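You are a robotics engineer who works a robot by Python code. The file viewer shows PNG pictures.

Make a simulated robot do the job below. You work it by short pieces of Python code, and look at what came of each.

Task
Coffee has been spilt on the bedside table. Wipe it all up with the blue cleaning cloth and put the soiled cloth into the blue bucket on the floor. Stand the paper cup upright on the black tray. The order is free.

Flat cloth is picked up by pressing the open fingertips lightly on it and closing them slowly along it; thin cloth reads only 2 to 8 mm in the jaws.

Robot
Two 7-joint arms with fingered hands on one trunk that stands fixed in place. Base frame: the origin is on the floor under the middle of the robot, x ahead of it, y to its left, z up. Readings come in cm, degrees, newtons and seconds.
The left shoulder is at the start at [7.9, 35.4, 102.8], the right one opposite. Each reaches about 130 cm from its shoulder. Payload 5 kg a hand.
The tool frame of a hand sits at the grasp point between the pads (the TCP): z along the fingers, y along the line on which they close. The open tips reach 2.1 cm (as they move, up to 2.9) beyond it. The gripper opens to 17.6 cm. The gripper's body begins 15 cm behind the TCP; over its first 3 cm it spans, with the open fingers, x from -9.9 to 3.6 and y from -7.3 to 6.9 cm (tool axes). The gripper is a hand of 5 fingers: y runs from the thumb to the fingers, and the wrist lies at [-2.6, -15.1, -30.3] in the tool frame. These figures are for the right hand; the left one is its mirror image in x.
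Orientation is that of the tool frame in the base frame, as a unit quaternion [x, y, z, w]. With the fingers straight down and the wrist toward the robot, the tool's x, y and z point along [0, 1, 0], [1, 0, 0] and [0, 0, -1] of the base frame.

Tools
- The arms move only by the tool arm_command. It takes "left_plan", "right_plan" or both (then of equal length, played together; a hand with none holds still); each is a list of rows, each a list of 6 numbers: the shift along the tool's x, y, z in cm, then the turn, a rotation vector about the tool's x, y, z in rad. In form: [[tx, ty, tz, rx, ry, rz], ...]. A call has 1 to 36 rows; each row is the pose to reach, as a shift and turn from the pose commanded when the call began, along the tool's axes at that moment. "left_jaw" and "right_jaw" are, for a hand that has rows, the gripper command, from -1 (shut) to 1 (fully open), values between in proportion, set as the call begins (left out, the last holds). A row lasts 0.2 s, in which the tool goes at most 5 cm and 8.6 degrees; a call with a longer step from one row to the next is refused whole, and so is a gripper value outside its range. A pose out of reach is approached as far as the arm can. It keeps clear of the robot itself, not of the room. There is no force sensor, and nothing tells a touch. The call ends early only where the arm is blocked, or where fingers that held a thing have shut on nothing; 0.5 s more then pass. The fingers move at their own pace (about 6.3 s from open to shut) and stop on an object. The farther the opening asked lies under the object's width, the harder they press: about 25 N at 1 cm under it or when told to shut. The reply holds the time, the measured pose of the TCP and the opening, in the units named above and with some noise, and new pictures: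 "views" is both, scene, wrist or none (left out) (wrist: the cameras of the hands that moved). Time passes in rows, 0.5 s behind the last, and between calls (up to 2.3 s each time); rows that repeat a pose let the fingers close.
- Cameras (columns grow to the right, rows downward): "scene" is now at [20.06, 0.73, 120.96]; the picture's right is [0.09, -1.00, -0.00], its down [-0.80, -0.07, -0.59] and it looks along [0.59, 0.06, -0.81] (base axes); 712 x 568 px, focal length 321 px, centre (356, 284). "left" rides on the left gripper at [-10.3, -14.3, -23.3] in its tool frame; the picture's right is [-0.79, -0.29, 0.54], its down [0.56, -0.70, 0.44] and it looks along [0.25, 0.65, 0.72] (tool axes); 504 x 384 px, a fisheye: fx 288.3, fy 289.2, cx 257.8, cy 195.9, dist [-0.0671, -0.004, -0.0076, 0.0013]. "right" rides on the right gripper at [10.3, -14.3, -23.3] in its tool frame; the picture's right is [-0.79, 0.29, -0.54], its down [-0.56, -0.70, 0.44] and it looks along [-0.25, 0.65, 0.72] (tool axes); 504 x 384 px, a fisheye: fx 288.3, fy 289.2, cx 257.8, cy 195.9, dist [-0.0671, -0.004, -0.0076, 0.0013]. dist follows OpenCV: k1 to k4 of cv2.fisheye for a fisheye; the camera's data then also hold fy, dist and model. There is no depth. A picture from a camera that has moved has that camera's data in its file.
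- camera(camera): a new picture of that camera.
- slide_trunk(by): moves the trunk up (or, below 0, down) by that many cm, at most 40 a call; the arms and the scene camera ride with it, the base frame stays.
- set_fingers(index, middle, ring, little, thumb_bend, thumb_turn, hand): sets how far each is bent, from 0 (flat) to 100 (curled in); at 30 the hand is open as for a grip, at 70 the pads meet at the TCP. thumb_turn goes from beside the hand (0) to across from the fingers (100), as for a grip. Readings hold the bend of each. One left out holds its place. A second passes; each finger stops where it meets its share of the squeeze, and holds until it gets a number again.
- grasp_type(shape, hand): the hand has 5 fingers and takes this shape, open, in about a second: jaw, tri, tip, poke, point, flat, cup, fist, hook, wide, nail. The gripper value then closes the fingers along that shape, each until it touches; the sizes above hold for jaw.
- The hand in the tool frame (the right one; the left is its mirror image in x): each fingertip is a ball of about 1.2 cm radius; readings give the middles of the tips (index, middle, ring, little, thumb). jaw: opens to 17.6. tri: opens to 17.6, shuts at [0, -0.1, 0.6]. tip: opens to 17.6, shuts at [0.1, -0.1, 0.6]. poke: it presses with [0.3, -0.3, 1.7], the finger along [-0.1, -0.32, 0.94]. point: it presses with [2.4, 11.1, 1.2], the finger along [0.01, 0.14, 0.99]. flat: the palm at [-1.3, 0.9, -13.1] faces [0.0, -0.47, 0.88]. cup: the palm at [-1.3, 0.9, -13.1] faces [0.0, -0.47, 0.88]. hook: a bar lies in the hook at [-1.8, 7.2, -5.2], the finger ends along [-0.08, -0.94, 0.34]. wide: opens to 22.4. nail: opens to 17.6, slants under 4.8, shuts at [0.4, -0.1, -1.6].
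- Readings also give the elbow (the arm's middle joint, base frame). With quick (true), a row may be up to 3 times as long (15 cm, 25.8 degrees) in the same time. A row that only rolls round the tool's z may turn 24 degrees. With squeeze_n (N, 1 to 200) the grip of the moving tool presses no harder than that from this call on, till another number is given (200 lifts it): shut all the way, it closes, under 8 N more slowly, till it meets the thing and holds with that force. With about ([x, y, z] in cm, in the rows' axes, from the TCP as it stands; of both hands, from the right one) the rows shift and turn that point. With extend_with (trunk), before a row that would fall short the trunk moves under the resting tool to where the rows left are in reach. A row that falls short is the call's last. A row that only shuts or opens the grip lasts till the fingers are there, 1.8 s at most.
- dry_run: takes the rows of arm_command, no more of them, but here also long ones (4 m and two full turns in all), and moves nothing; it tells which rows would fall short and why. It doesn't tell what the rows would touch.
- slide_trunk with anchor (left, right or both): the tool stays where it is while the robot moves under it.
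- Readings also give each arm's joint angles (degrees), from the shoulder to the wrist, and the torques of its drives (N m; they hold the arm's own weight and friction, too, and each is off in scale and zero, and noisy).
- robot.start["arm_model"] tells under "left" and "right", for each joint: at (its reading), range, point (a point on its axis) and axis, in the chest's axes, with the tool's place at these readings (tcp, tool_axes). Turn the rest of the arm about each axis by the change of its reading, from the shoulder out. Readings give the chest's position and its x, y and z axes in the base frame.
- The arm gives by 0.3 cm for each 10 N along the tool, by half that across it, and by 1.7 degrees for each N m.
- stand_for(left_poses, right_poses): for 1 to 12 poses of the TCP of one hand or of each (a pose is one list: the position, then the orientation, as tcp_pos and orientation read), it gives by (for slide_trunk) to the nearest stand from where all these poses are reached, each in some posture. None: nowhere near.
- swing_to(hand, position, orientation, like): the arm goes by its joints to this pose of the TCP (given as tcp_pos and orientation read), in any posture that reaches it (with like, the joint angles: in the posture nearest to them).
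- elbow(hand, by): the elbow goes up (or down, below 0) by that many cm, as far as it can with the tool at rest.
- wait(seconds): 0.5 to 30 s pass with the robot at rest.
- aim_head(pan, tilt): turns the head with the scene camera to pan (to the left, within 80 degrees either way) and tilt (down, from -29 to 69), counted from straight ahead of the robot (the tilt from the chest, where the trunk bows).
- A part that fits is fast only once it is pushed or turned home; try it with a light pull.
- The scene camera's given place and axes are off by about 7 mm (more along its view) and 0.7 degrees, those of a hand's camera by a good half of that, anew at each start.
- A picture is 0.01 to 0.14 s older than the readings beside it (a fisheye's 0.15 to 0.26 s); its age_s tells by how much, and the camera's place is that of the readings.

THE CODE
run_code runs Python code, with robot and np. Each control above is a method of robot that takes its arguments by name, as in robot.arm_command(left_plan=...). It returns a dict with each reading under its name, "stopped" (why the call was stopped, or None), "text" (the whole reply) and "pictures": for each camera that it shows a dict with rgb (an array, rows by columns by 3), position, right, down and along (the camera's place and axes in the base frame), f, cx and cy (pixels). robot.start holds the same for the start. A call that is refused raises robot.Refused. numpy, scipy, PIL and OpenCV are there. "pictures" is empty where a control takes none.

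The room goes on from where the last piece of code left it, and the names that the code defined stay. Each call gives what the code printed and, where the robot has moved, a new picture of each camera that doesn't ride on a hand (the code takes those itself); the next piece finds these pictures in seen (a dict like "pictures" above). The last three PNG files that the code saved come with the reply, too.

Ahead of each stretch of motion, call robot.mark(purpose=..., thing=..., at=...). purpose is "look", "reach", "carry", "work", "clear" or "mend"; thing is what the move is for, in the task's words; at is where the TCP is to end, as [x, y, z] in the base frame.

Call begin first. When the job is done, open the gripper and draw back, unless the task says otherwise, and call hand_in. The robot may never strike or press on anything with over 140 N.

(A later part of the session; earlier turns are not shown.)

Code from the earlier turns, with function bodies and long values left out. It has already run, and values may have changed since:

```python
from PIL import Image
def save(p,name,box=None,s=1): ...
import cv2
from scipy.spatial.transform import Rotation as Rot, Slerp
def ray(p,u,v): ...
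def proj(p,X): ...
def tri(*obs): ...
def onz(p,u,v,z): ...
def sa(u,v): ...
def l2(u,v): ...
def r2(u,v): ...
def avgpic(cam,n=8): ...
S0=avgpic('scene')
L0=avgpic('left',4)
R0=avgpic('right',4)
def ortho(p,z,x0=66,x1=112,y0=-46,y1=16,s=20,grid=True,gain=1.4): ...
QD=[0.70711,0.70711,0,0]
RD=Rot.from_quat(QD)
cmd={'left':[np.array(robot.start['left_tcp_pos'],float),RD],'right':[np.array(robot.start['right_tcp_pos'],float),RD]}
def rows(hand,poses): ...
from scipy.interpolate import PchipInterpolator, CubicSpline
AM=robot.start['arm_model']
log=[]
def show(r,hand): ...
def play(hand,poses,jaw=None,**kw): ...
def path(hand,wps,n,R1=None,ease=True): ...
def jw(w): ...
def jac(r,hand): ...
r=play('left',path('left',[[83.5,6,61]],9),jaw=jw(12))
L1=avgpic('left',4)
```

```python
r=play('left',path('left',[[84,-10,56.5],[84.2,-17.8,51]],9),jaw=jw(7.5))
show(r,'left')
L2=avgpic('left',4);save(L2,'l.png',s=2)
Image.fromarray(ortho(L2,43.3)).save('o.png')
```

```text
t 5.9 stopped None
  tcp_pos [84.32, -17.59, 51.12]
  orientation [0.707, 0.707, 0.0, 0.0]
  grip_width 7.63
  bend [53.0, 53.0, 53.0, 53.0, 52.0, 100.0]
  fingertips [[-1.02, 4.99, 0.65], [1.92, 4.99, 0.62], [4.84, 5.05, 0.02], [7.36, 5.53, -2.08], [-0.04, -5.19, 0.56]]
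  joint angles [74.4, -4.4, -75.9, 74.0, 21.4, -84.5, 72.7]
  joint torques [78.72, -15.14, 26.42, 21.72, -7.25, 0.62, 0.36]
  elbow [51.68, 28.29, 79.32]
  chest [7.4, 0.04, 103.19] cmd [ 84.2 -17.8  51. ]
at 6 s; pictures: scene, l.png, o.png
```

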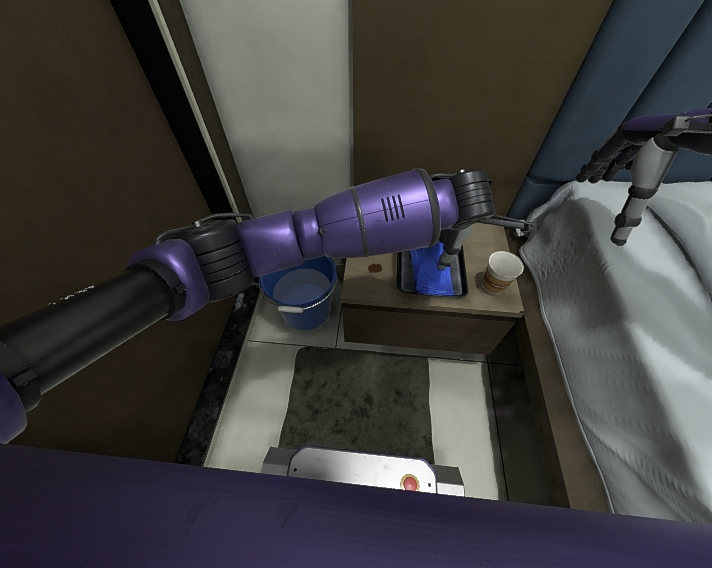

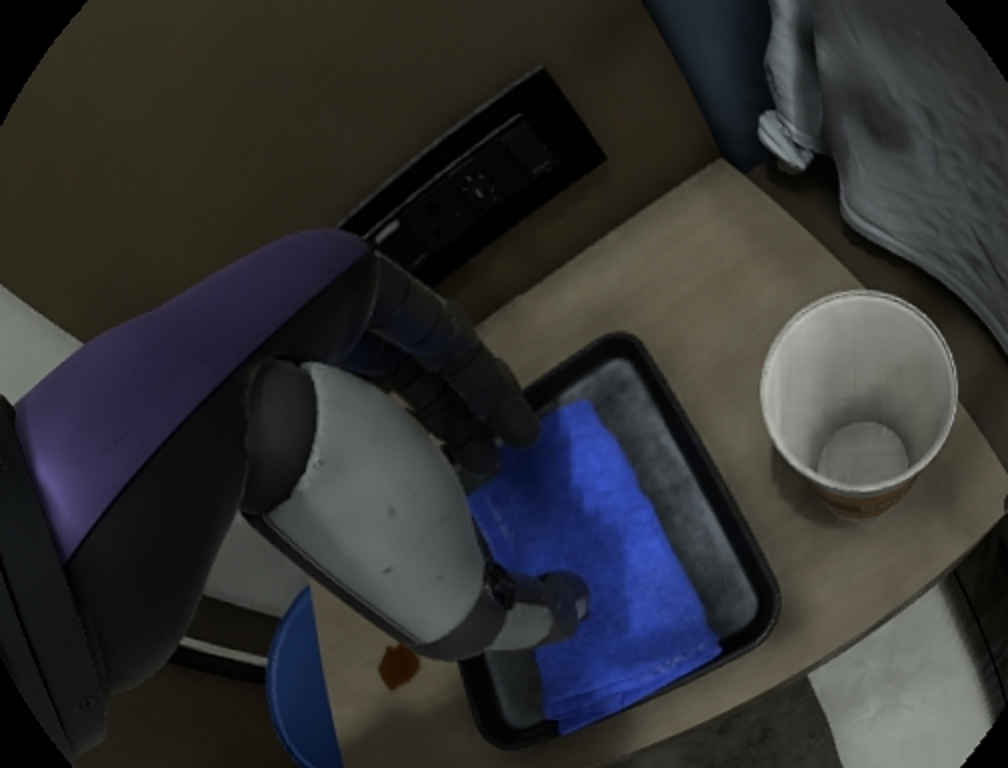

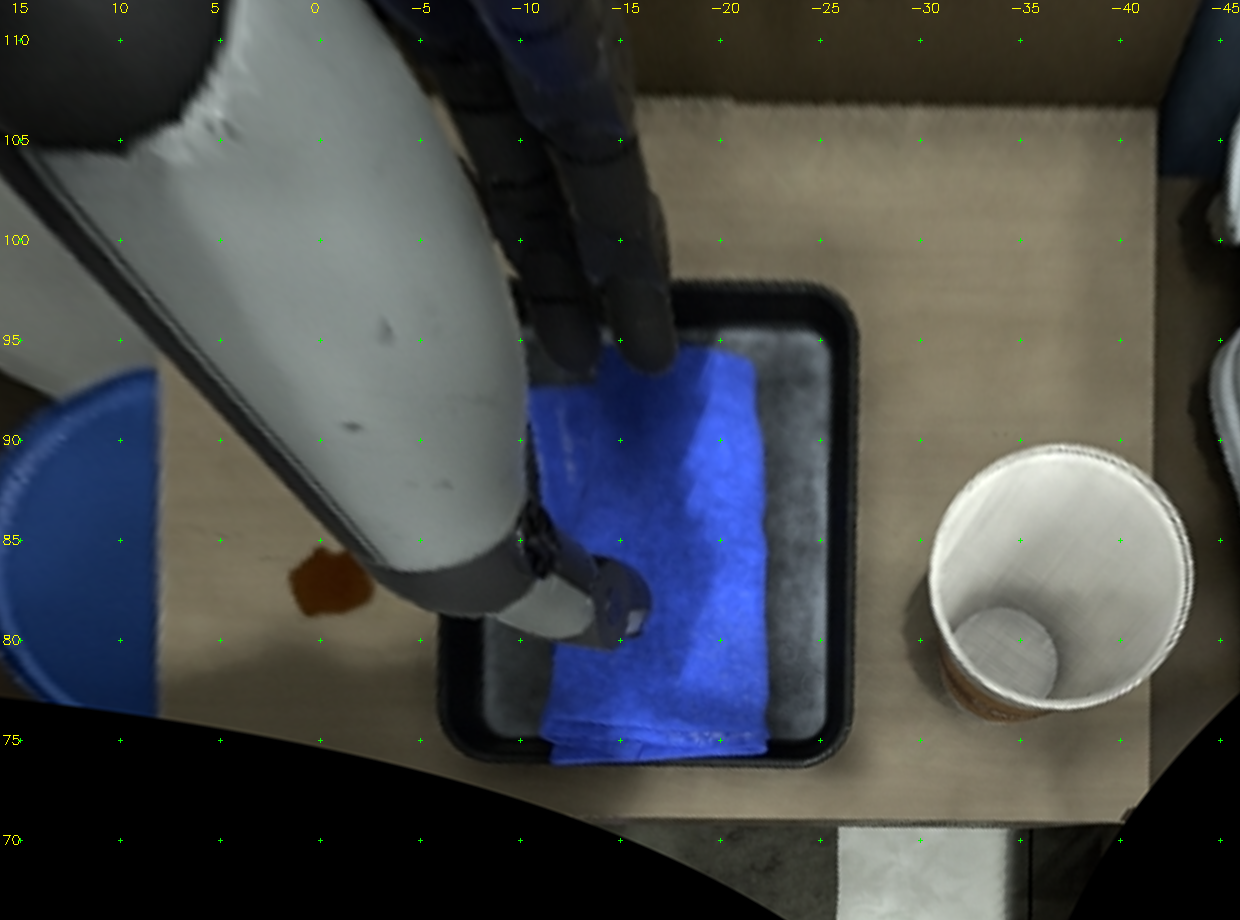

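```python
from scipy.optimize import least_squares
views={'S0':(S0,'S'),'R0':(R0,'R'),'L0':(L0,'L'),'L1':(L1,'L'),'L2':(L2,'L')}
O={k:ortho(v[0],43.3,grid=False) for k,v in views.items()}
def o2w(u,v): return [112-(v+.5)/20,16-(u+.5)/20,43.3]
def match(a,b,u,v,h=28,g=None,S=22):
    g=g or (u,v)
    A=cv2.GaussianBlur(O[a],(0,0),2).astype(np.float32);B=cv2.GaussianBlur(O[b],(0,0),2).astype(np.float32)
    T=A[v-h:v+h+1,u-h:u+h+1];W=B[g[1]-h-S:g[1]+h+S+1,g[0]-h-S:g[0]+h+S+1]
    m=cv2.matchTemplate(W,T,cv2.TM_CCOEFF_NORMED);_,s,_,l=cv2.minMaxLoc(m)
    return g[0]-S+l[0],g[1]-S+l[1],round(s,2)
feats={'stain':((311,578),45,{'S0':(301,566),'L0':(296,582),'L2':(331,582),'R0':(317,594)}),
'bl':((140,82),0,{'S0':(118,52),'L0':(122,85),'R0':(133,98)}),
'br':((1156,97),22,{'S0':(1171,62),'R0':(1155,91),'L2':(1159,110)}),
'fl':((133,811),0,{'S0':(116,811),'L0':(116,817)}),
'fr':((1125,822),-1,{'S0':(1128,820),'R0':(1134,828),'L2':(1124,822)}),
'c_br':((760,358),25,{'S0':(759,320),'R0':(740,367),'L2':(752,363)}),
'c_bl':((612,346),20,{'S0':(610,302),'R0':(587,356),'L0':(613,354)}),
'c_ubl':((525,384),20,{'S0':(519,356),'R0':(509,396),'L0':(519,389)}),
'c_fr':((778,753),14,{'S0':(775,729),'R0':(763,762),'L2':(767,753)}),
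'c_fl':((568,766),0,{'R0':(545,778),'L2':(552,763)}),
't_ibr':((816,330),20,{'S0':(822,295),'R0':(813,335),'L2':(822,340)}),
't_ifr':((815,728),-1,{'S0':(820,716),'R0':(820,741),'L2':(818,730)}),
}
obs=[]
for n,((u,v),h,oth) in feats.items():
    d={} if h<0 else {'L1':(u,v)}
    for k,g in oth.items():
        if h>0 and not (n=='stain' and k in('R0','L2')):
            m=match('L1',k,u,v,h,g,10);d[k]=m[:2];print(n,k,g,m)
        else: d[k]=g
    for k,uv in d.items(): obs.append((n,k,proj(views[k][0],o2w(*uv))[0]))
for n,d in {'p_bl':{'S0':sa(662,162)[1:],'R0':r2(182,177)[1:],'L0':l2(868,183)[1:],'L1':l2(637,238)[1:]},
 'p_br':{'S0':sa(972,180)[1:],'R0':r2(349,292)[1:],'L0':l2(976,104)[1:],'L1':l2(834,108)[1:],'L2':l2(607,159)[1:]},
 'p_tr':{'S0':sa(1007,78)[1:],'R0':r2(384,235)[1:],'L0':l2(968,44)[1:],'L1':l2(808,28)[1:],'L2':l2(541,65)[1:]},
 'p_tl':{'S0':sa(675,58)[1:],'R0':r2(198,111)[1:],'L0':l2(853,113)[1:],'L1':l2(584,161)[1:]}}.items():
    for k,uv in d.items(): obs.append((n,k,np.array(uv)))
def corr(p,e):
    B=np.array([p['right'],p['down'],p['along']]).T
    U,_,Vt=np.linalg.svd(B);B=U@Vt
    q=dict(p);q['position']=p['position']+B@e[:3];B2=B@Rot.from_rotvec(e[3:]).as_matrix()
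    q['right'],q['down'],q['along']=B2.T;return q
def BA(obs,views,flat=('stain','bl','br','fl','fr')):
    names=list(dict.fromkeys(o[0] for o in obs));vk=list(views)
    X0=np.array([tri(*[(views[k][0],*uv) for m,k,uv in obs if m==n])[0] for n in names])
    def unpack(x):
        E=dict(zip('SRL',x[:18].reshape(3,6)));V=dict(zip(vk,x[18:18+6*len(vk)].reshape(-1,6)));X=dict(zip(names,x[18+6*len(vk):].reshape(-1,3)));return E,V,X
    def res(x):
        E,V,X=unpack(x);C={k:corr(views[k][0],E[views[k][1]]+V[k]) for k in vk}
        out=[(proj(C[k],X[n])[0]-uv)/0.6 for n,k,uv in obs]
        for c,s in zip('SRL',(1,.55,.55)): out+= [E[c][:3]/(np.array([.45,.45,.7])*s),E[c][3:]/np.radians(.5*s)]
        for k in vk: out+=[V[k][:3]/.06,V[k][3:]/np.radians(.08)]
        z=np.array([X[n][2] for n in flat]);out.append((z-z.mean())/.1)
        return np.concatenate(out)
    s=least_squares(res,np.r_[np.zeros(18+6*len(vk)),X0.ravel()],loss='soft_l1',f_scale=1.5,x_scale='jac')
    E,V,X=unpack(s.x);sd=np.sqrt(np.diag(np.linalg.inv(s.jac.T@s.jac)));_,_,SD=unpack(sd)
    for c in E: print(c,E[c][:3].round(2),np.degrees(E[c][3:]).round(2))
    for n in names: print(n,X[n].round(2),SD[n].round(2),[(k,round(float(np.linalg.norm(s.fun[2*i:2*i+2])*.6),1)) for i,(m,k,_) in enumerate(obs) if m==n])
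    return E,X
E,X=BA(obs,views)
```

```text
stain S0 (301, 566) (300, 565, 0.98)
stain L0 (296, 582) (295, 581, 0.98)
br S0 (1171, 62) (1169, 59, 0.99)
br R0 (1155, 91) (1154, 91, 0.95)
br L2 (1159, 110) (1158, 107, 0.98)
c_br S0 (759, 320) (760, 324, 0.97)
c_br R0 (740, 367) (742, 369, 0.98)
c_br L2 (752, 363) (753, 362, 0.97)
c_bl S0 (610, 302) (610, 312, 0.82)
c_bl R0 (587, 356) (586, 359, 0.98)
c_bl L0 (613, 354) (613, 354, 0.95)
c_ubl S0 (519, 356) (520, 353, 0.98)
c_ubl R0 (509, 396) (510, 395, 0.97)
c_ubl L0 (519, 389) (523, 389, 0.94)
c_fr S0 (775, 729) (777, 727, 0.86)
c_fr R0 (763, 762) (763, 759, 0.9)
c_fr L2 (767, 753) (767, 751, 0.88)
t_ibr S0 (822, 295) (818, 302, 0.94)
t_ibr R0 (813, 335) (813, 338, 0.96)
t_ibr L2 (822, 340) (822, 339, 0.96)
S [0.18 0.01 0.72] [-0.55 -0.1   0.01]
R [0.04 0.04 0.26] [-0.31  0.11  0.7 ]
L [-0.15  0.09 -0.34] [-0.19 -0.27 -0.19]
stain [83.18  0.93 42.23] [0.32 0.25 0.32] [('L1', 0.2), ('S0', 0.2), ('L0', 0.1), ('L2', 0.3), ('R0', 0.3)]
bl [108.66   9.95  42.23] [0.4  0.28 0.34] [('L1', 0.2), ('S0', 0.3), ('L0', 0.3), ('R0', 0.1)]
br [108.18 -42.22  42.25] [0.39 0.29 0.34] [('L1', 0.3), ('S0', 0.1), ('R0', 0.2), ('L2', 0.1)]
fl [71.07 10.06 42.24] [0.32 0.25 0.33] [('L1', 0.2), ('S0', 0.2), ('L0', 0.3)]
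fr [ 70.79 -40.65  42.21] [0.29 0.25 0.34] [('S0', 0.7), ('R0', 0.3), ('L2', 0.2)]
c_br [ 93.66 -21.45  43.74] [0.34 0.24 0.37] [('L1', 0.5), ('S0', 0.3), ('R0', 0.3), ('L2', 0.4)]
c_bl [ 94.03 -14.    44.15] [0.34 0.25 0.37] [('L1', 0.1), ('S0', 0.4), ('R0', 0.2), ('L0', 0.2)]
c_ubl [92.55 -9.85 43.54] [0.34 0.25 0.37] [('L1', 0.2), ('S0', 0.1), ('R0', 0.2), ('L0', 0.2)]
c_fr [ 74.15 -22.33  44.04] [0.3  0.23 0.35] [('L1', 0.3), ('S0', 0.5), ('R0', 0.5), ('L2', 0.2)]
c_fl [ 73.41 -11.92  44.51] [0.3  0.24 0.34] [('L1', 0.4), ('R0', 0.4), ('L2', 0.3)]
t_ibr [ 95.78 -24.75  42.59] [0.36 0.25 0.39] [('L1', 0.6), ('S0', 0.4), ('R0', 0.3), ('L2', 0.4)]
t_ifr [ 75.39 -24.76  42.81] [0.31 0.24 0.45] [('S0', 0.3), ('R0', 0.9), ('L2', 0.6)]
p_bl [107.73  -7.49  49.27] [0.4  0.27 0.38] [('S0', 0.4), ('R0', 0.5), ('L0', 0.6), ('L1', 0.4)]
p_br [107.49 -32.87  49.29] [0.38 0.26 0.37] [('S0', 0.8), ('R0', 1.3), ('L0', 0.3), ('L1', 0.3), ('L2', 0.4)]
p_tr [107.5  -32.88  59.11] [0.36 0.24 0.33] [('S0', 0.7), ('R0', 0.3), ('L0', 0.4), ('L1', 0.4), ('L2', 0.2)]
p_tl [107.87  -7.43  59.15] [0.36 0.25 0.34] [('S0', 0.1), ('R0', 0.5), ('L0', 0.3), ('L1', 0.5)]
at 6 s; pictures: none, as the robot has not moved
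```

```python
def cp(cam,n=3): return corr(avgpic(cam,n),E[cam[0].upper()])
r=play('left',path('left',[[84.0,-17.8,45.5]],6))
show(r,'left')
J,ax,_=jac(r,'left');print(J.round(2))
L3=cp('left');save(L3,'l.png',(180,150,420,384),4)
```

```text
t 7.5 stopped None
  tcp_pos [83.87, -17.58, 45.76]
  orientation [0.707, 0.707, 0.0, 0.0]
  grip_width 7.63
  bend [53.0, 53.0, 53.0, 53.0, 52.0, 100.0]
  fingertips [[-1.02, 4.99, 0.65], [1.92, 4.99, 0.62], [4.84, 5.05, 0.02], [7.36, 5.53, -2.08], [-0.04, -5.19, 0.56]]
  joint angles [76.4, -3.9, -84.7, 71.0, 25.1, -78.5, 78.8]
  joint torques [79.27, -13.4, 25.24, 18.8, -7.09, -0.03, 0.04]
  elbow [51.88, 27.98, 80.27]
  chest [7.39, 0.04, 103.18] cmd [ 84.  -17.8  45.5]
[[ 0.56 -0.    0.75]
 [ 0.47  0.93 -0.24]
 [ 0.2  -0.15  0.42]
 [-0.38 -0.43  0.24]
 [-0.29 -0.08 -0.14]
 [ 0.04 -0.33  0.05]
 [ 0.02 -0.06  0.02]]
at 8 s; pictures: scene, l.png
```

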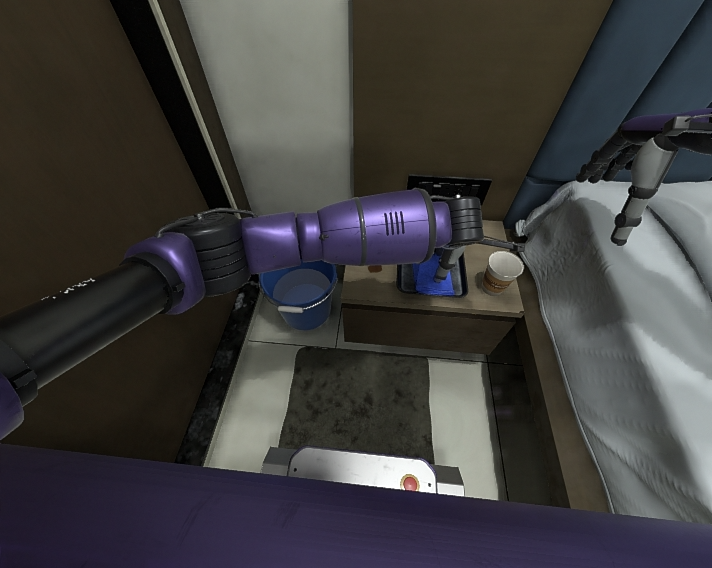

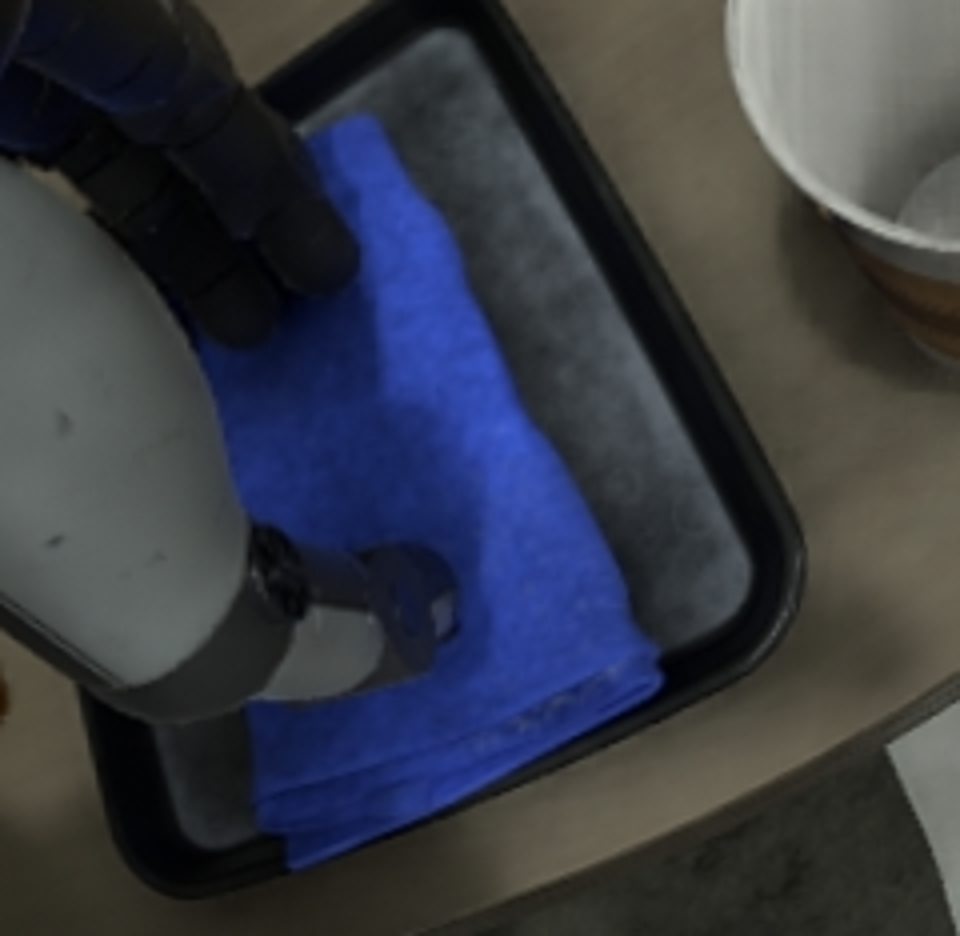

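```python
ps=[robot.camera(camera='left')['pictures']['left'] for _ in range(4)]
print([p['position'] for p in ps])
for P_,rr in ((L0,robot.start),(L1,log[0]),(L2,log[1]),(ps[0],log[2])): print(P_['position']-np.array([-14.3,-10.3,23.3]),rr['left_tcp_pos'])
L1c=corr(L1,E['L']);L2c=corr(L2,E['L'])
def sweep(pa,pb,x,y,h=1.8,zs=np.arange(41.5,46,.1)):
    sc=[]
    for z in zs:
        ims=[]
        for p in (pa,pb):
            a=ortho(p,z,x-h,x+h+1e-6,y-h,y+h+1e-6,10,False,1.2).astype(np.float32).sum(2)
            a=cv2.GaussianBlur(a,(0,0),1)-cv2.GaussianBlur(a,(0,0),5);ims.append((a-a.mean())/a.std())
        sc.append((ims[0]*ims[1]).mean())
    i=np.argmax(sc);return round(zs[i],1),round(float(sc[i]),2)
for x in (78,81,84,87,90):
    print(x,[sweep(L1c,L2c,x,y) for y in(-14.5,-17,-19.5)],[sweep(L1c,L3,x,y) for y in(-14.5,-17,-19.5)])
print('tray',[sweep(L1c,L3,x,-23.6,1.2) for x in (78,82,86,90,93)])
Image.fromarray(np.hstack([ortho(L2c,43.8,70,100,-30,-5),ortho(L3,43.8,70,100,-30,-5)])).save('o.png')
```

```text
[array([ 69.71, -28.11,  68.88]), array([ 69.71, -28.11,  68.88]), array([ 69.71, -28.11,  68.88]), array([ 69.71, -28.11,  68.88])]
[85.56 32.7  70.88] [85.49, 32.66, 70.84]
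[83.49  6.07 60.91] [83.34, 6.16, 60.89]
[ 84.28 -17.74  51.01] [84.32, -17.59, 51.12]
[ 84.01 -17.81  45.58] [83.87, -17.58, 45.76]
78 [(np.float64(44.2), 0.54), (np.float64(44.2), 0.51), (np.float64(44.3), 0.62)] [(np.float64(44.0), 0.24), (np.float64(42.6), 0.16), (np.float64(42.6), 0.21)]
81 [(np.float64(41.8), 0.08), (np.float64(45.0), 0.26), (np.float64(44.2), 0.63)] [(np.float64(43.7), 0.26), (np.float64(44.1), 0.37), (np.float64(44.0), 0.36)]
84 [(np.float64(43.9), 0.25), (np.float64(44.2), 0.37), (np.float64(44.2), 0.46)] [(np.float64(41.5), 0.35), (np.float64(44.1), 0.62), (np.float64(44.1), 0.41)]
87 [(np.float64(44.0), 0.5), (np.float64(44.2), 0.47), (np.float64(44.2), 0.5)] [(np.float64(43.0), 0.41), (np.float64(44.0), 0.31), (np.float64(44.3), 0.32)]
90 [(np.float64(44.7), 0.22), (np.float64(44.5), 0.32), (np.float64(44.4), 0.28)] [(np.float64(43.7), 0.26), (np.float64(43.2), 0.14), (np.float64(44.3), 0.2)]
tray [(np.float64(43.2), 0.54), (np.float64(42.9), 0.86), (np.float64(42.9), 0.84), (np.float64(42.8), 0.85), (np.float64(42.8), 0.87)]
at 8 s; pictures: o.png
```

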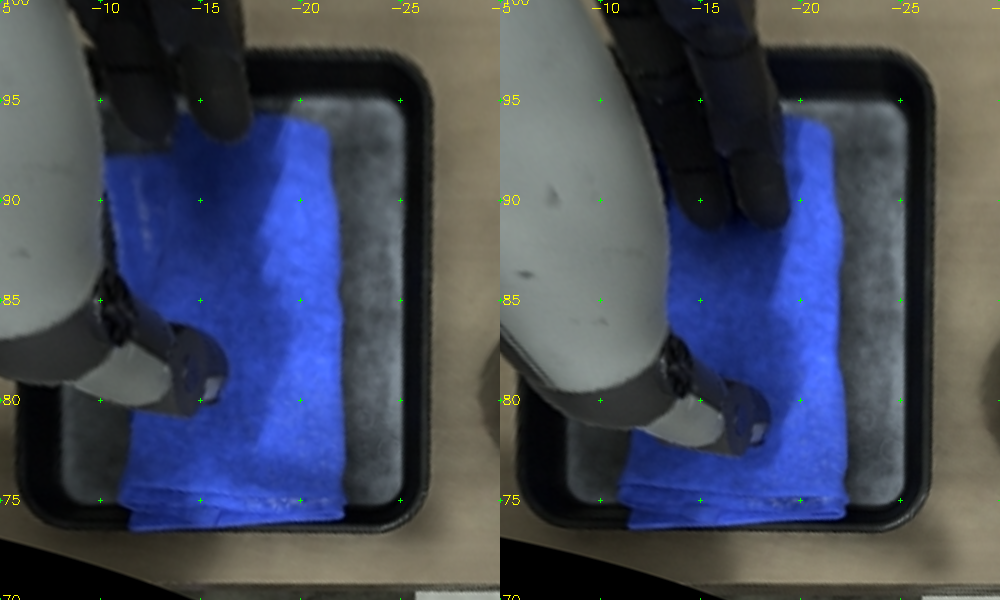

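```python
def true_tcp(hand):
    p=robot.camera(camera=hand)['pictures'][hand]
    P0=L0 if hand=='left' else R0
    B=np.array([p['right'],p['down'],p['along']]).T;B0=np.array([P0['right'],P0['down'],P0['along']]).T
    dR=Rot.from_matrix(B@B0.T)
    return (p['position']-dR.apply([-14.3,-10.3 if hand=='left' else 10.3,23.3])).round(2),np.degrees(dR.as_rotvec()).round(2)
print(true_tcp('left'))
r=play('left',path('left',[[84.0,-17.8,45.1]],2))
show(r,'left');print(true_tcp('left'))
L4=cp('left');save(L4,'l.png',(180,150,420,384),4)
```

```text
(array([ 83.96, -17.87,  45.52]), array([-0.09,  0.16, -0.09]))
t 8.8 stopped None
  tcp_pos [84.03, -17.73, 45.35]
  orientation [0.707, 0.707, 0.001, 0.002]
  grip_width 7.44
  bend [53.0, 53.0, 53.0, 53.0, 53.0, 100.0]
  fingertips [[-1.11, 4.94, 0.7], [1.92, 4.99, 0.62], [4.84, 5.05, 0.02], [7.36, 5.53, -2.08], [-0.04, -5.19, 0.56]]
  joint angles [76.2, -4.1, -84.8, 70.7, 24.6, -78.3, 79.1]
  joint torques [74.3, -12.56, 25.74, 17.01, -6.04, 0.1, 0.19]
  elbow [51.78, 28.12, 80.44]
  chest [7.37, 0.04, 103.18] cmd [ 84.  -17.8  45.1]
(array([ 83.9 , -17.89,  45.28]), array([-0.06, -0.18, -0.06]))
at 9 s; pictures: scene, l.png
```

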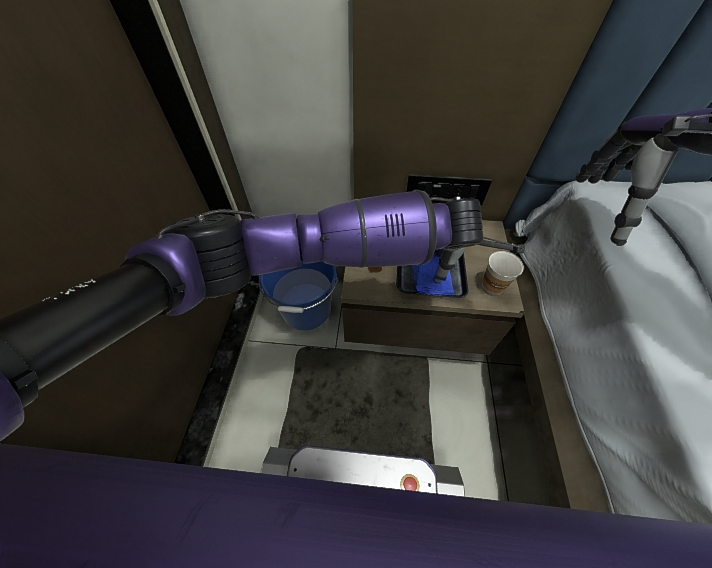

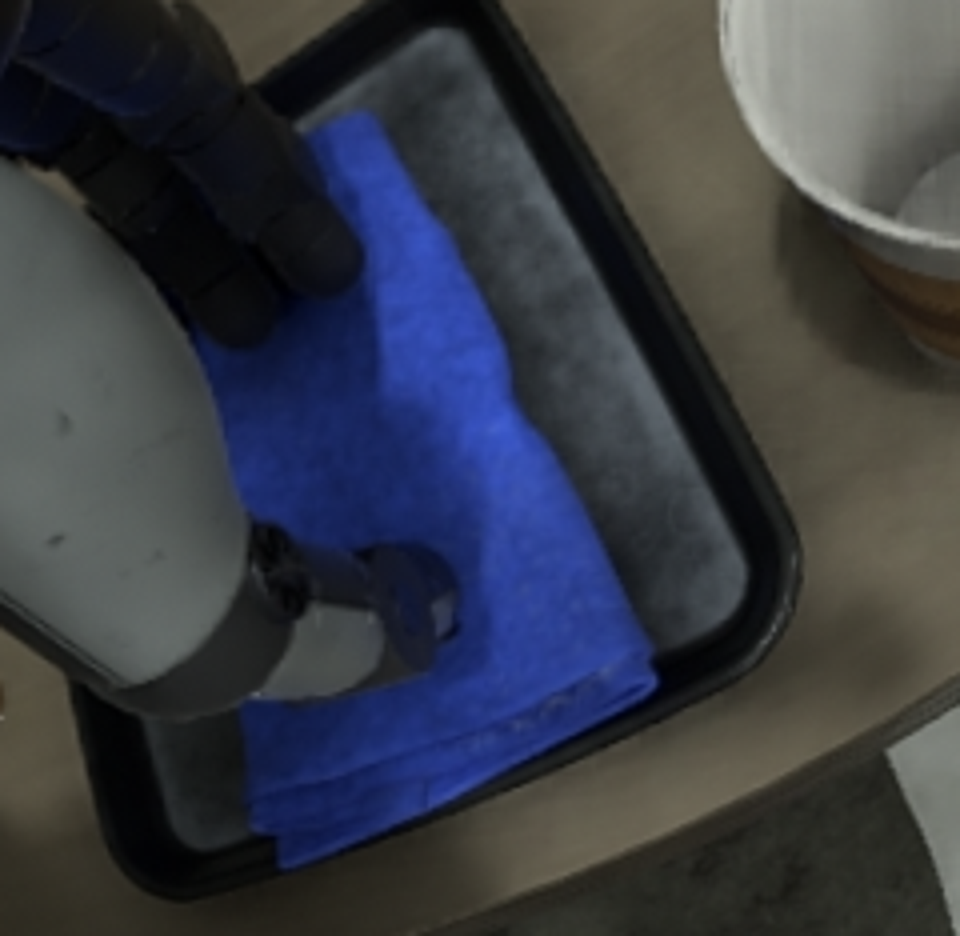

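```python
r=play('left',[(cmd['left'][0],RD)]*14,jaw=-1)
show(r,'left');print(true_tcp('left'))
L5=cp('left');save(L5,'l.png',(180,150,420,384),4)
save(avgpic('scene',3),'a.png',(340,200,540,330),5)
```

```text
t 14.2 stopped None
  tcp_pos [84.04, -17.72, 45.36]
  orientation [0.707, 0.707, 0.0, 0.001]
  grip_width 0.44
  bend [69.0, 70.0, 71.0, 71.0, 67.0, 100.0]
  fingertips [[-1.15, 1.35, 0.68], [1.95, 1.29, 0.76], [4.78, 0.59, 0.11], [7.46, 0.97, -2.11], [-0.01, -2.16, 0.5]]
  joint angles [76.2, -4.1, -84.7, 70.7, 24.7, -78.2, 78.9]
  joint torques [71.48, -12.95, 23.74, 16.25, -5.46, -0.23, 0.23]
  elbow [51.78, 28.12, 80.44]
  chest [7.37, 0.04, 103.18] cmd [ 84.  -17.8  45.1]
(array([ 83.93, -17.89,  45.3 ]), array([-0.11, -0.08, -0.13]))
at 14 s; pictures: scene, l.png, a.png
```

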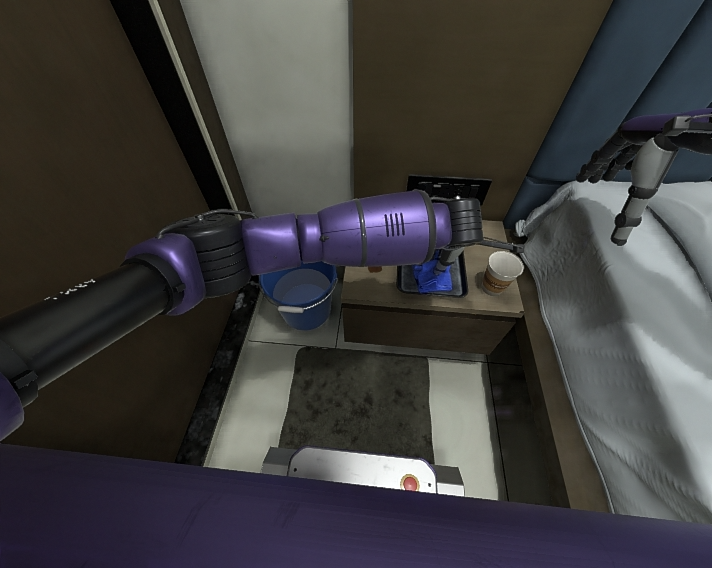

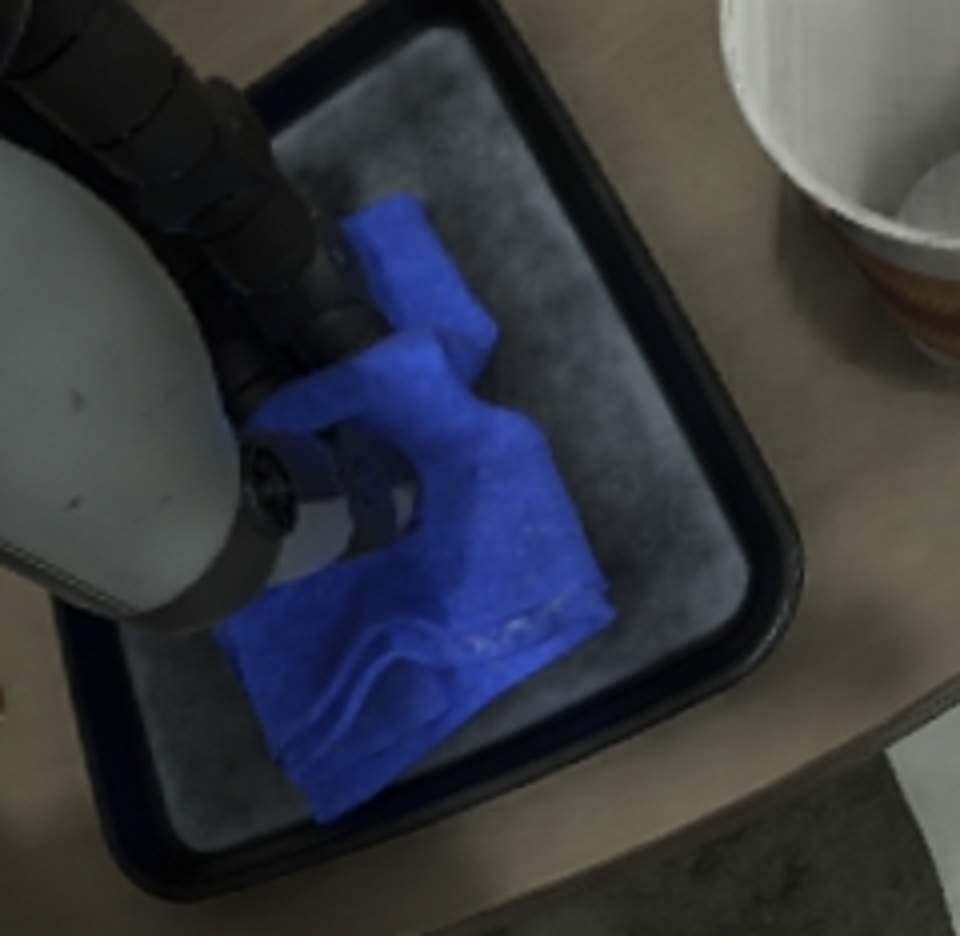

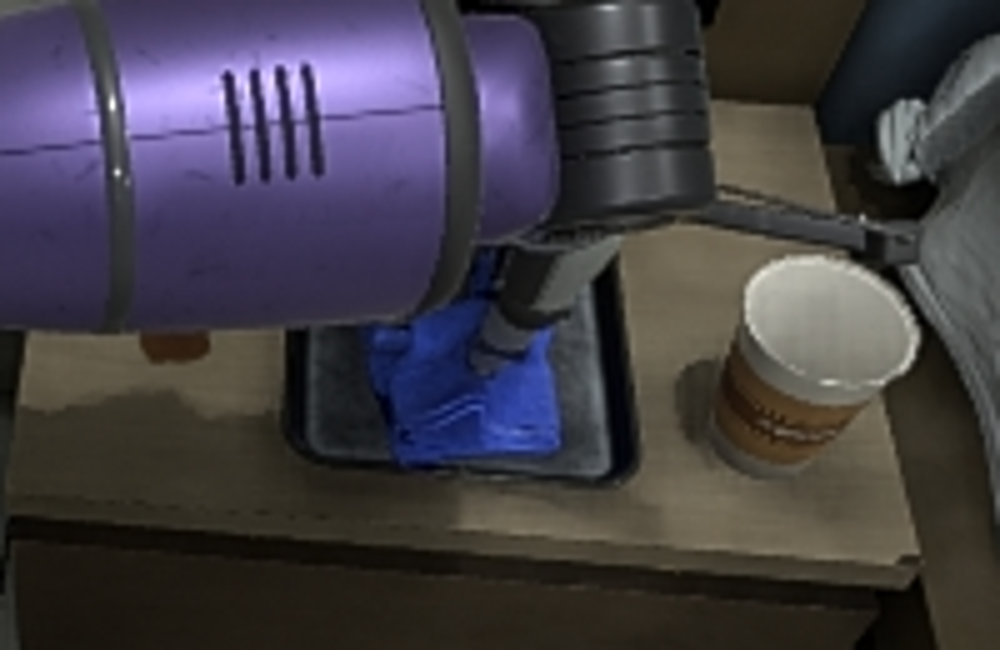

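```python
robot.mark(purpose='carry',thing='blue cleaning cloth',at=[89,0.6,52])
r=play('left',path('left',[[84,-17.6,49],[84.6,-14.5,54],[87,-5,55],[89,0.6,52.5]],14))
show(r,'left');print(true_tcp('left'))
L6=cp('left');save(L6,'l.png',(180,150,420,384),4)
S6=cp('scene');save(S6,'a.png',(320,190,520,320),5)
```

```text
t 17.5 stopped None
  tcp_pos [88.92, 0.67, 52.65]
  orientation [0.707, 0.707, -0.002, 0.002]
  grip_width 0.41
  bend [69.0, 70.0, 71.0, 71.0, 67.0, 100.0]
  fingertips [[-1.15, 1.35, 0.68], [1.95, 1.29, 0.76], [4.78, 0.59, 0.11], [7.46, 0.97, -2.11], [0.06, -2.11, 0.52]]
  joint angles [81.1, 15.8, -81.6, 87.2, 32.5, -78.2, 73.2]
  joint torques [82.79, -1.23, 32.2, 14.88, -6.65, 0.27, 0.14]
  elbow [53.25, 45.4, 84.8]
  chest [7.39, 0.04, 103.18] cmd [89.   0.6 52.5]
(array([88.94,  0.68, 52.64]), array([-0.14,  0.  , -0.1 ]))
at 18 s; pictures: scene, l.png, a.png
```

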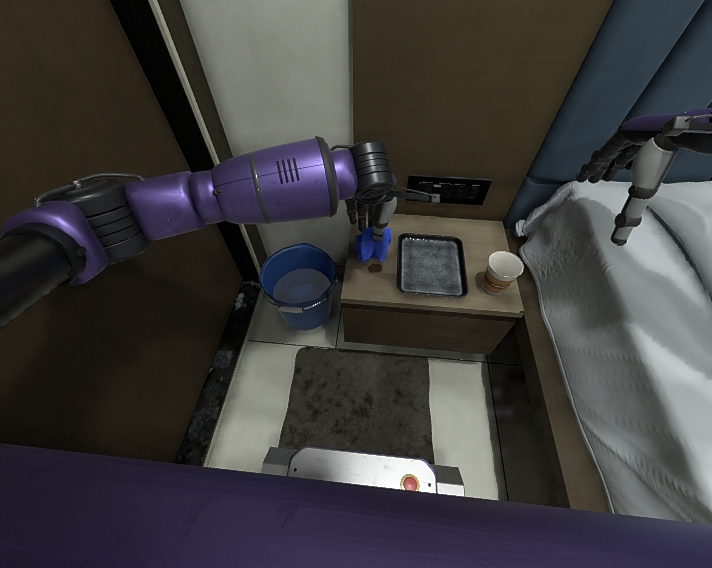

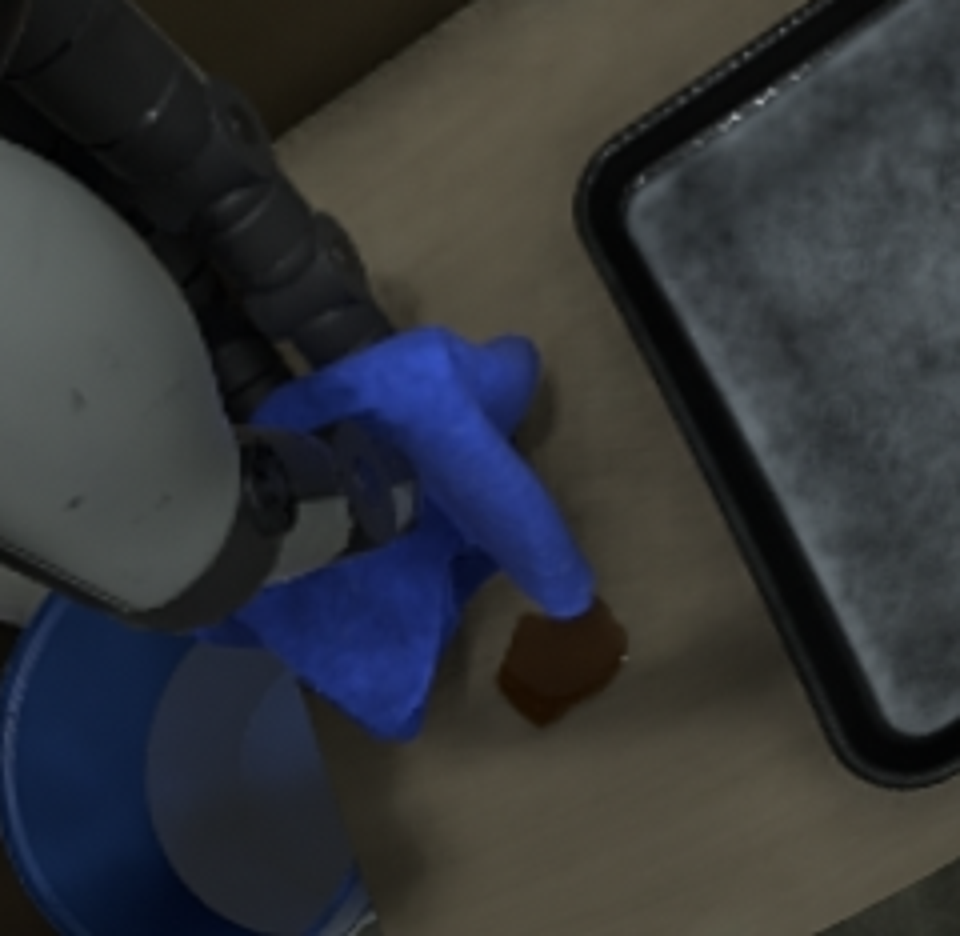

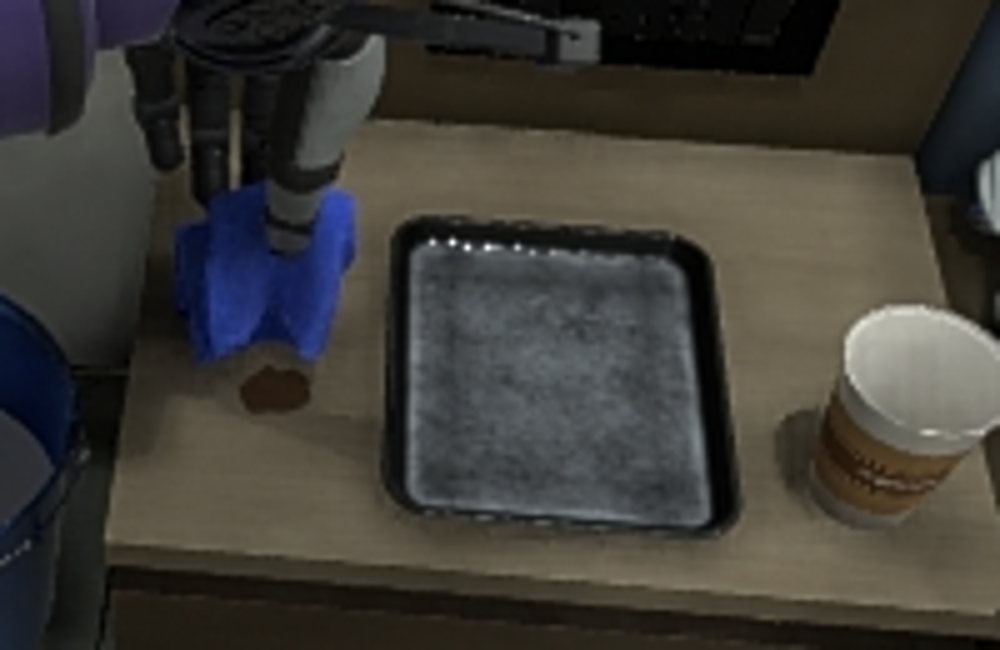

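```python
robot.mark(purpose='work',thing='spilt coffee',at=[88.5,0.6,45.1])
r=play('left',path('left',[[88.5,0.6,45.1]],7))
show(r,'left');print(true_tcp('left'))
L7=cp('left');save(L7,'l.png',(180,150,420,384),4)
S7=cp('scene');save(S7,'a.png',(320,190,520,320),5)
```

```text
t 19.6 stopped None
  tcp_pos [88.67, 0.78, 45.57]
  orientation [0.707, 0.707, 0.002, 0.0]
  grip_width 0.42
  bend [69.0, 70.0, 71.0, 71.0, 67.0, 100.0]
  fingertips [[-1.15, 1.35, 0.68], [1.95, 1.29, 0.76], [4.78, 0.59, 0.11], [7.46, 0.97, -2.11], [0.06, -2.11, 0.52]]
  joint angles [77.5, 14.8, -84.0, 83.5, 28.6, -73.8, 74.7]
  joint torques [71.23, -2.12, 26.16, 14.4, -4.11, 0.08, 0.2]
  elbow [52.55, 44.88, 81.64]
  chest [7.36, 0.04, 103.14] cmd [88.5  0.6 45.1]
(array([88.61,  0.58, 45.73]), array([ 0.01, -0.15, -0.06]))
at 20 s; pictures: scene, l.png, a.png
```

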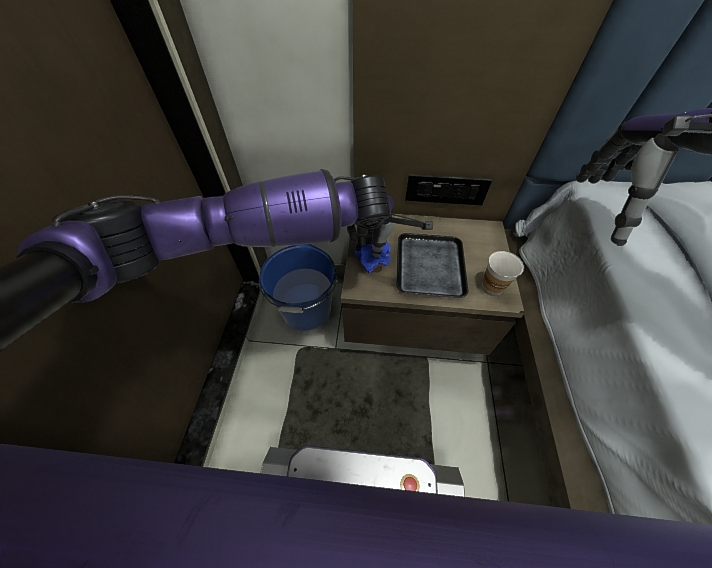

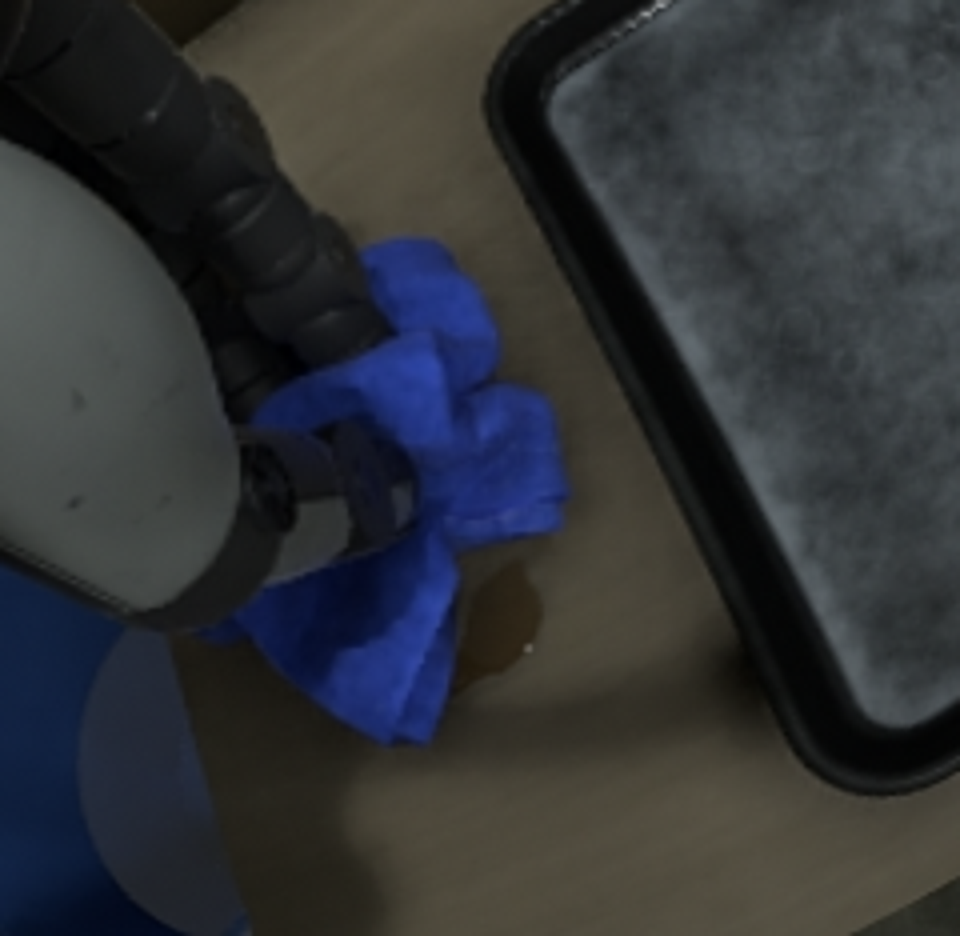

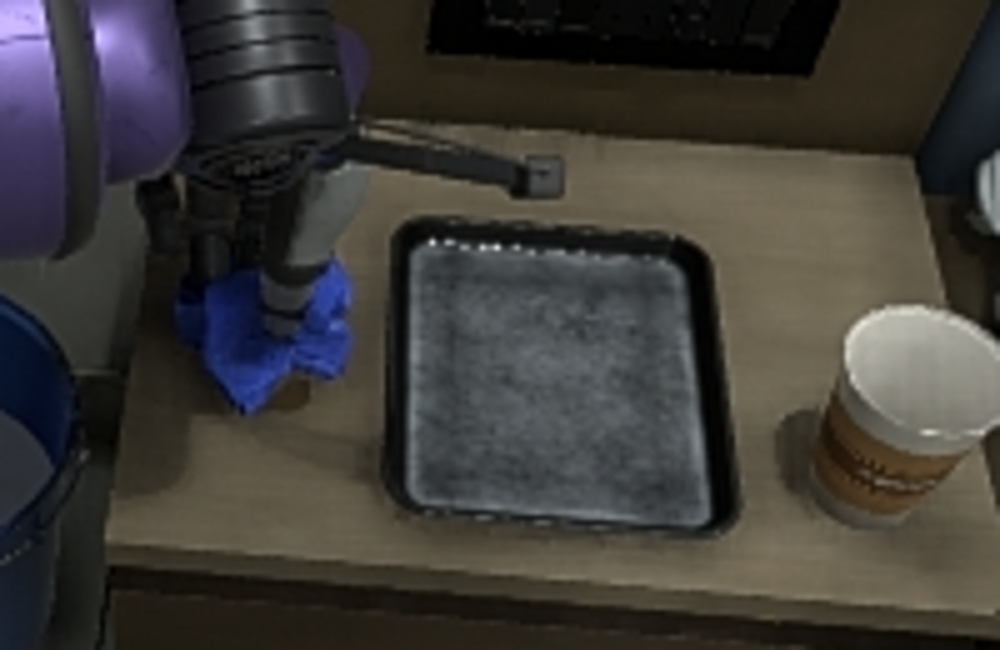

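```python
robot.mark(purpose='work',thing='spilt coffee',at=[92,1.0,45.3])
z=45.3
P1=path('left',[[86.5,0.3,z],[81,0.0,z],[78,0.5,z]],11)
keep=cmd['left'];cmd['left']=[P1[-1][0],RD]
P2=path('left',[[81,1.2,z],[87,1.2,z],[92,1.0,z]],13);cmd['left']=keep
r=play('left',P1+P2)
show(r,'left');print(true_tcp('left'))
L8=cp('left',6);save(L8,'l.png',(180,150,420,384),4)
S8=cp('scene',6);save(S8,'a.png',(320,190,520,320),5)
Image.fromarray(np.hstack([ortho(L8,42.25,68,104,-10,13,gain=2.2),ortho(S8,42.25,68,104,-10,13,gain=2),ortho(L1c,42.25,68,104,-10,13,gain=2)])).save('o.png')
```

```text
t 25.0 stopped None
  tcp_pos [91.84, 1.08, 45.63]
  orientation [0.707, 0.707, -0.003, -0.003]
  grip_width 0.41
  bend [69.0, 70.0, 71.0, 71.0, 67.0, 100.0]
  fingertips [[-1.15, 1.35, 0.68], [1.95, 1.29, 0.76], [4.78, 0.59, 0.11], [7.46, 0.97, -2.11], [0.06, -2.11, 0.52]]
  joint angles [78.2, 13.4, -82.8, 77.9, 30.4, -71.0, 71.1]
  joint torques [80.94, -0.89, 26.85, 13.31, -5.63, 0.53, 0.34]
  elbow [52.81, 43.69, 82.02]
  chest [7.37, 0.03, 103.1] cmd [92.   1.  45.3]
(array([91.91,  0.97, 45.59]), array([-0.01,  0.29, -0.13]))
at 25 s; pictures: scene, l.png, a.png, o.png
```

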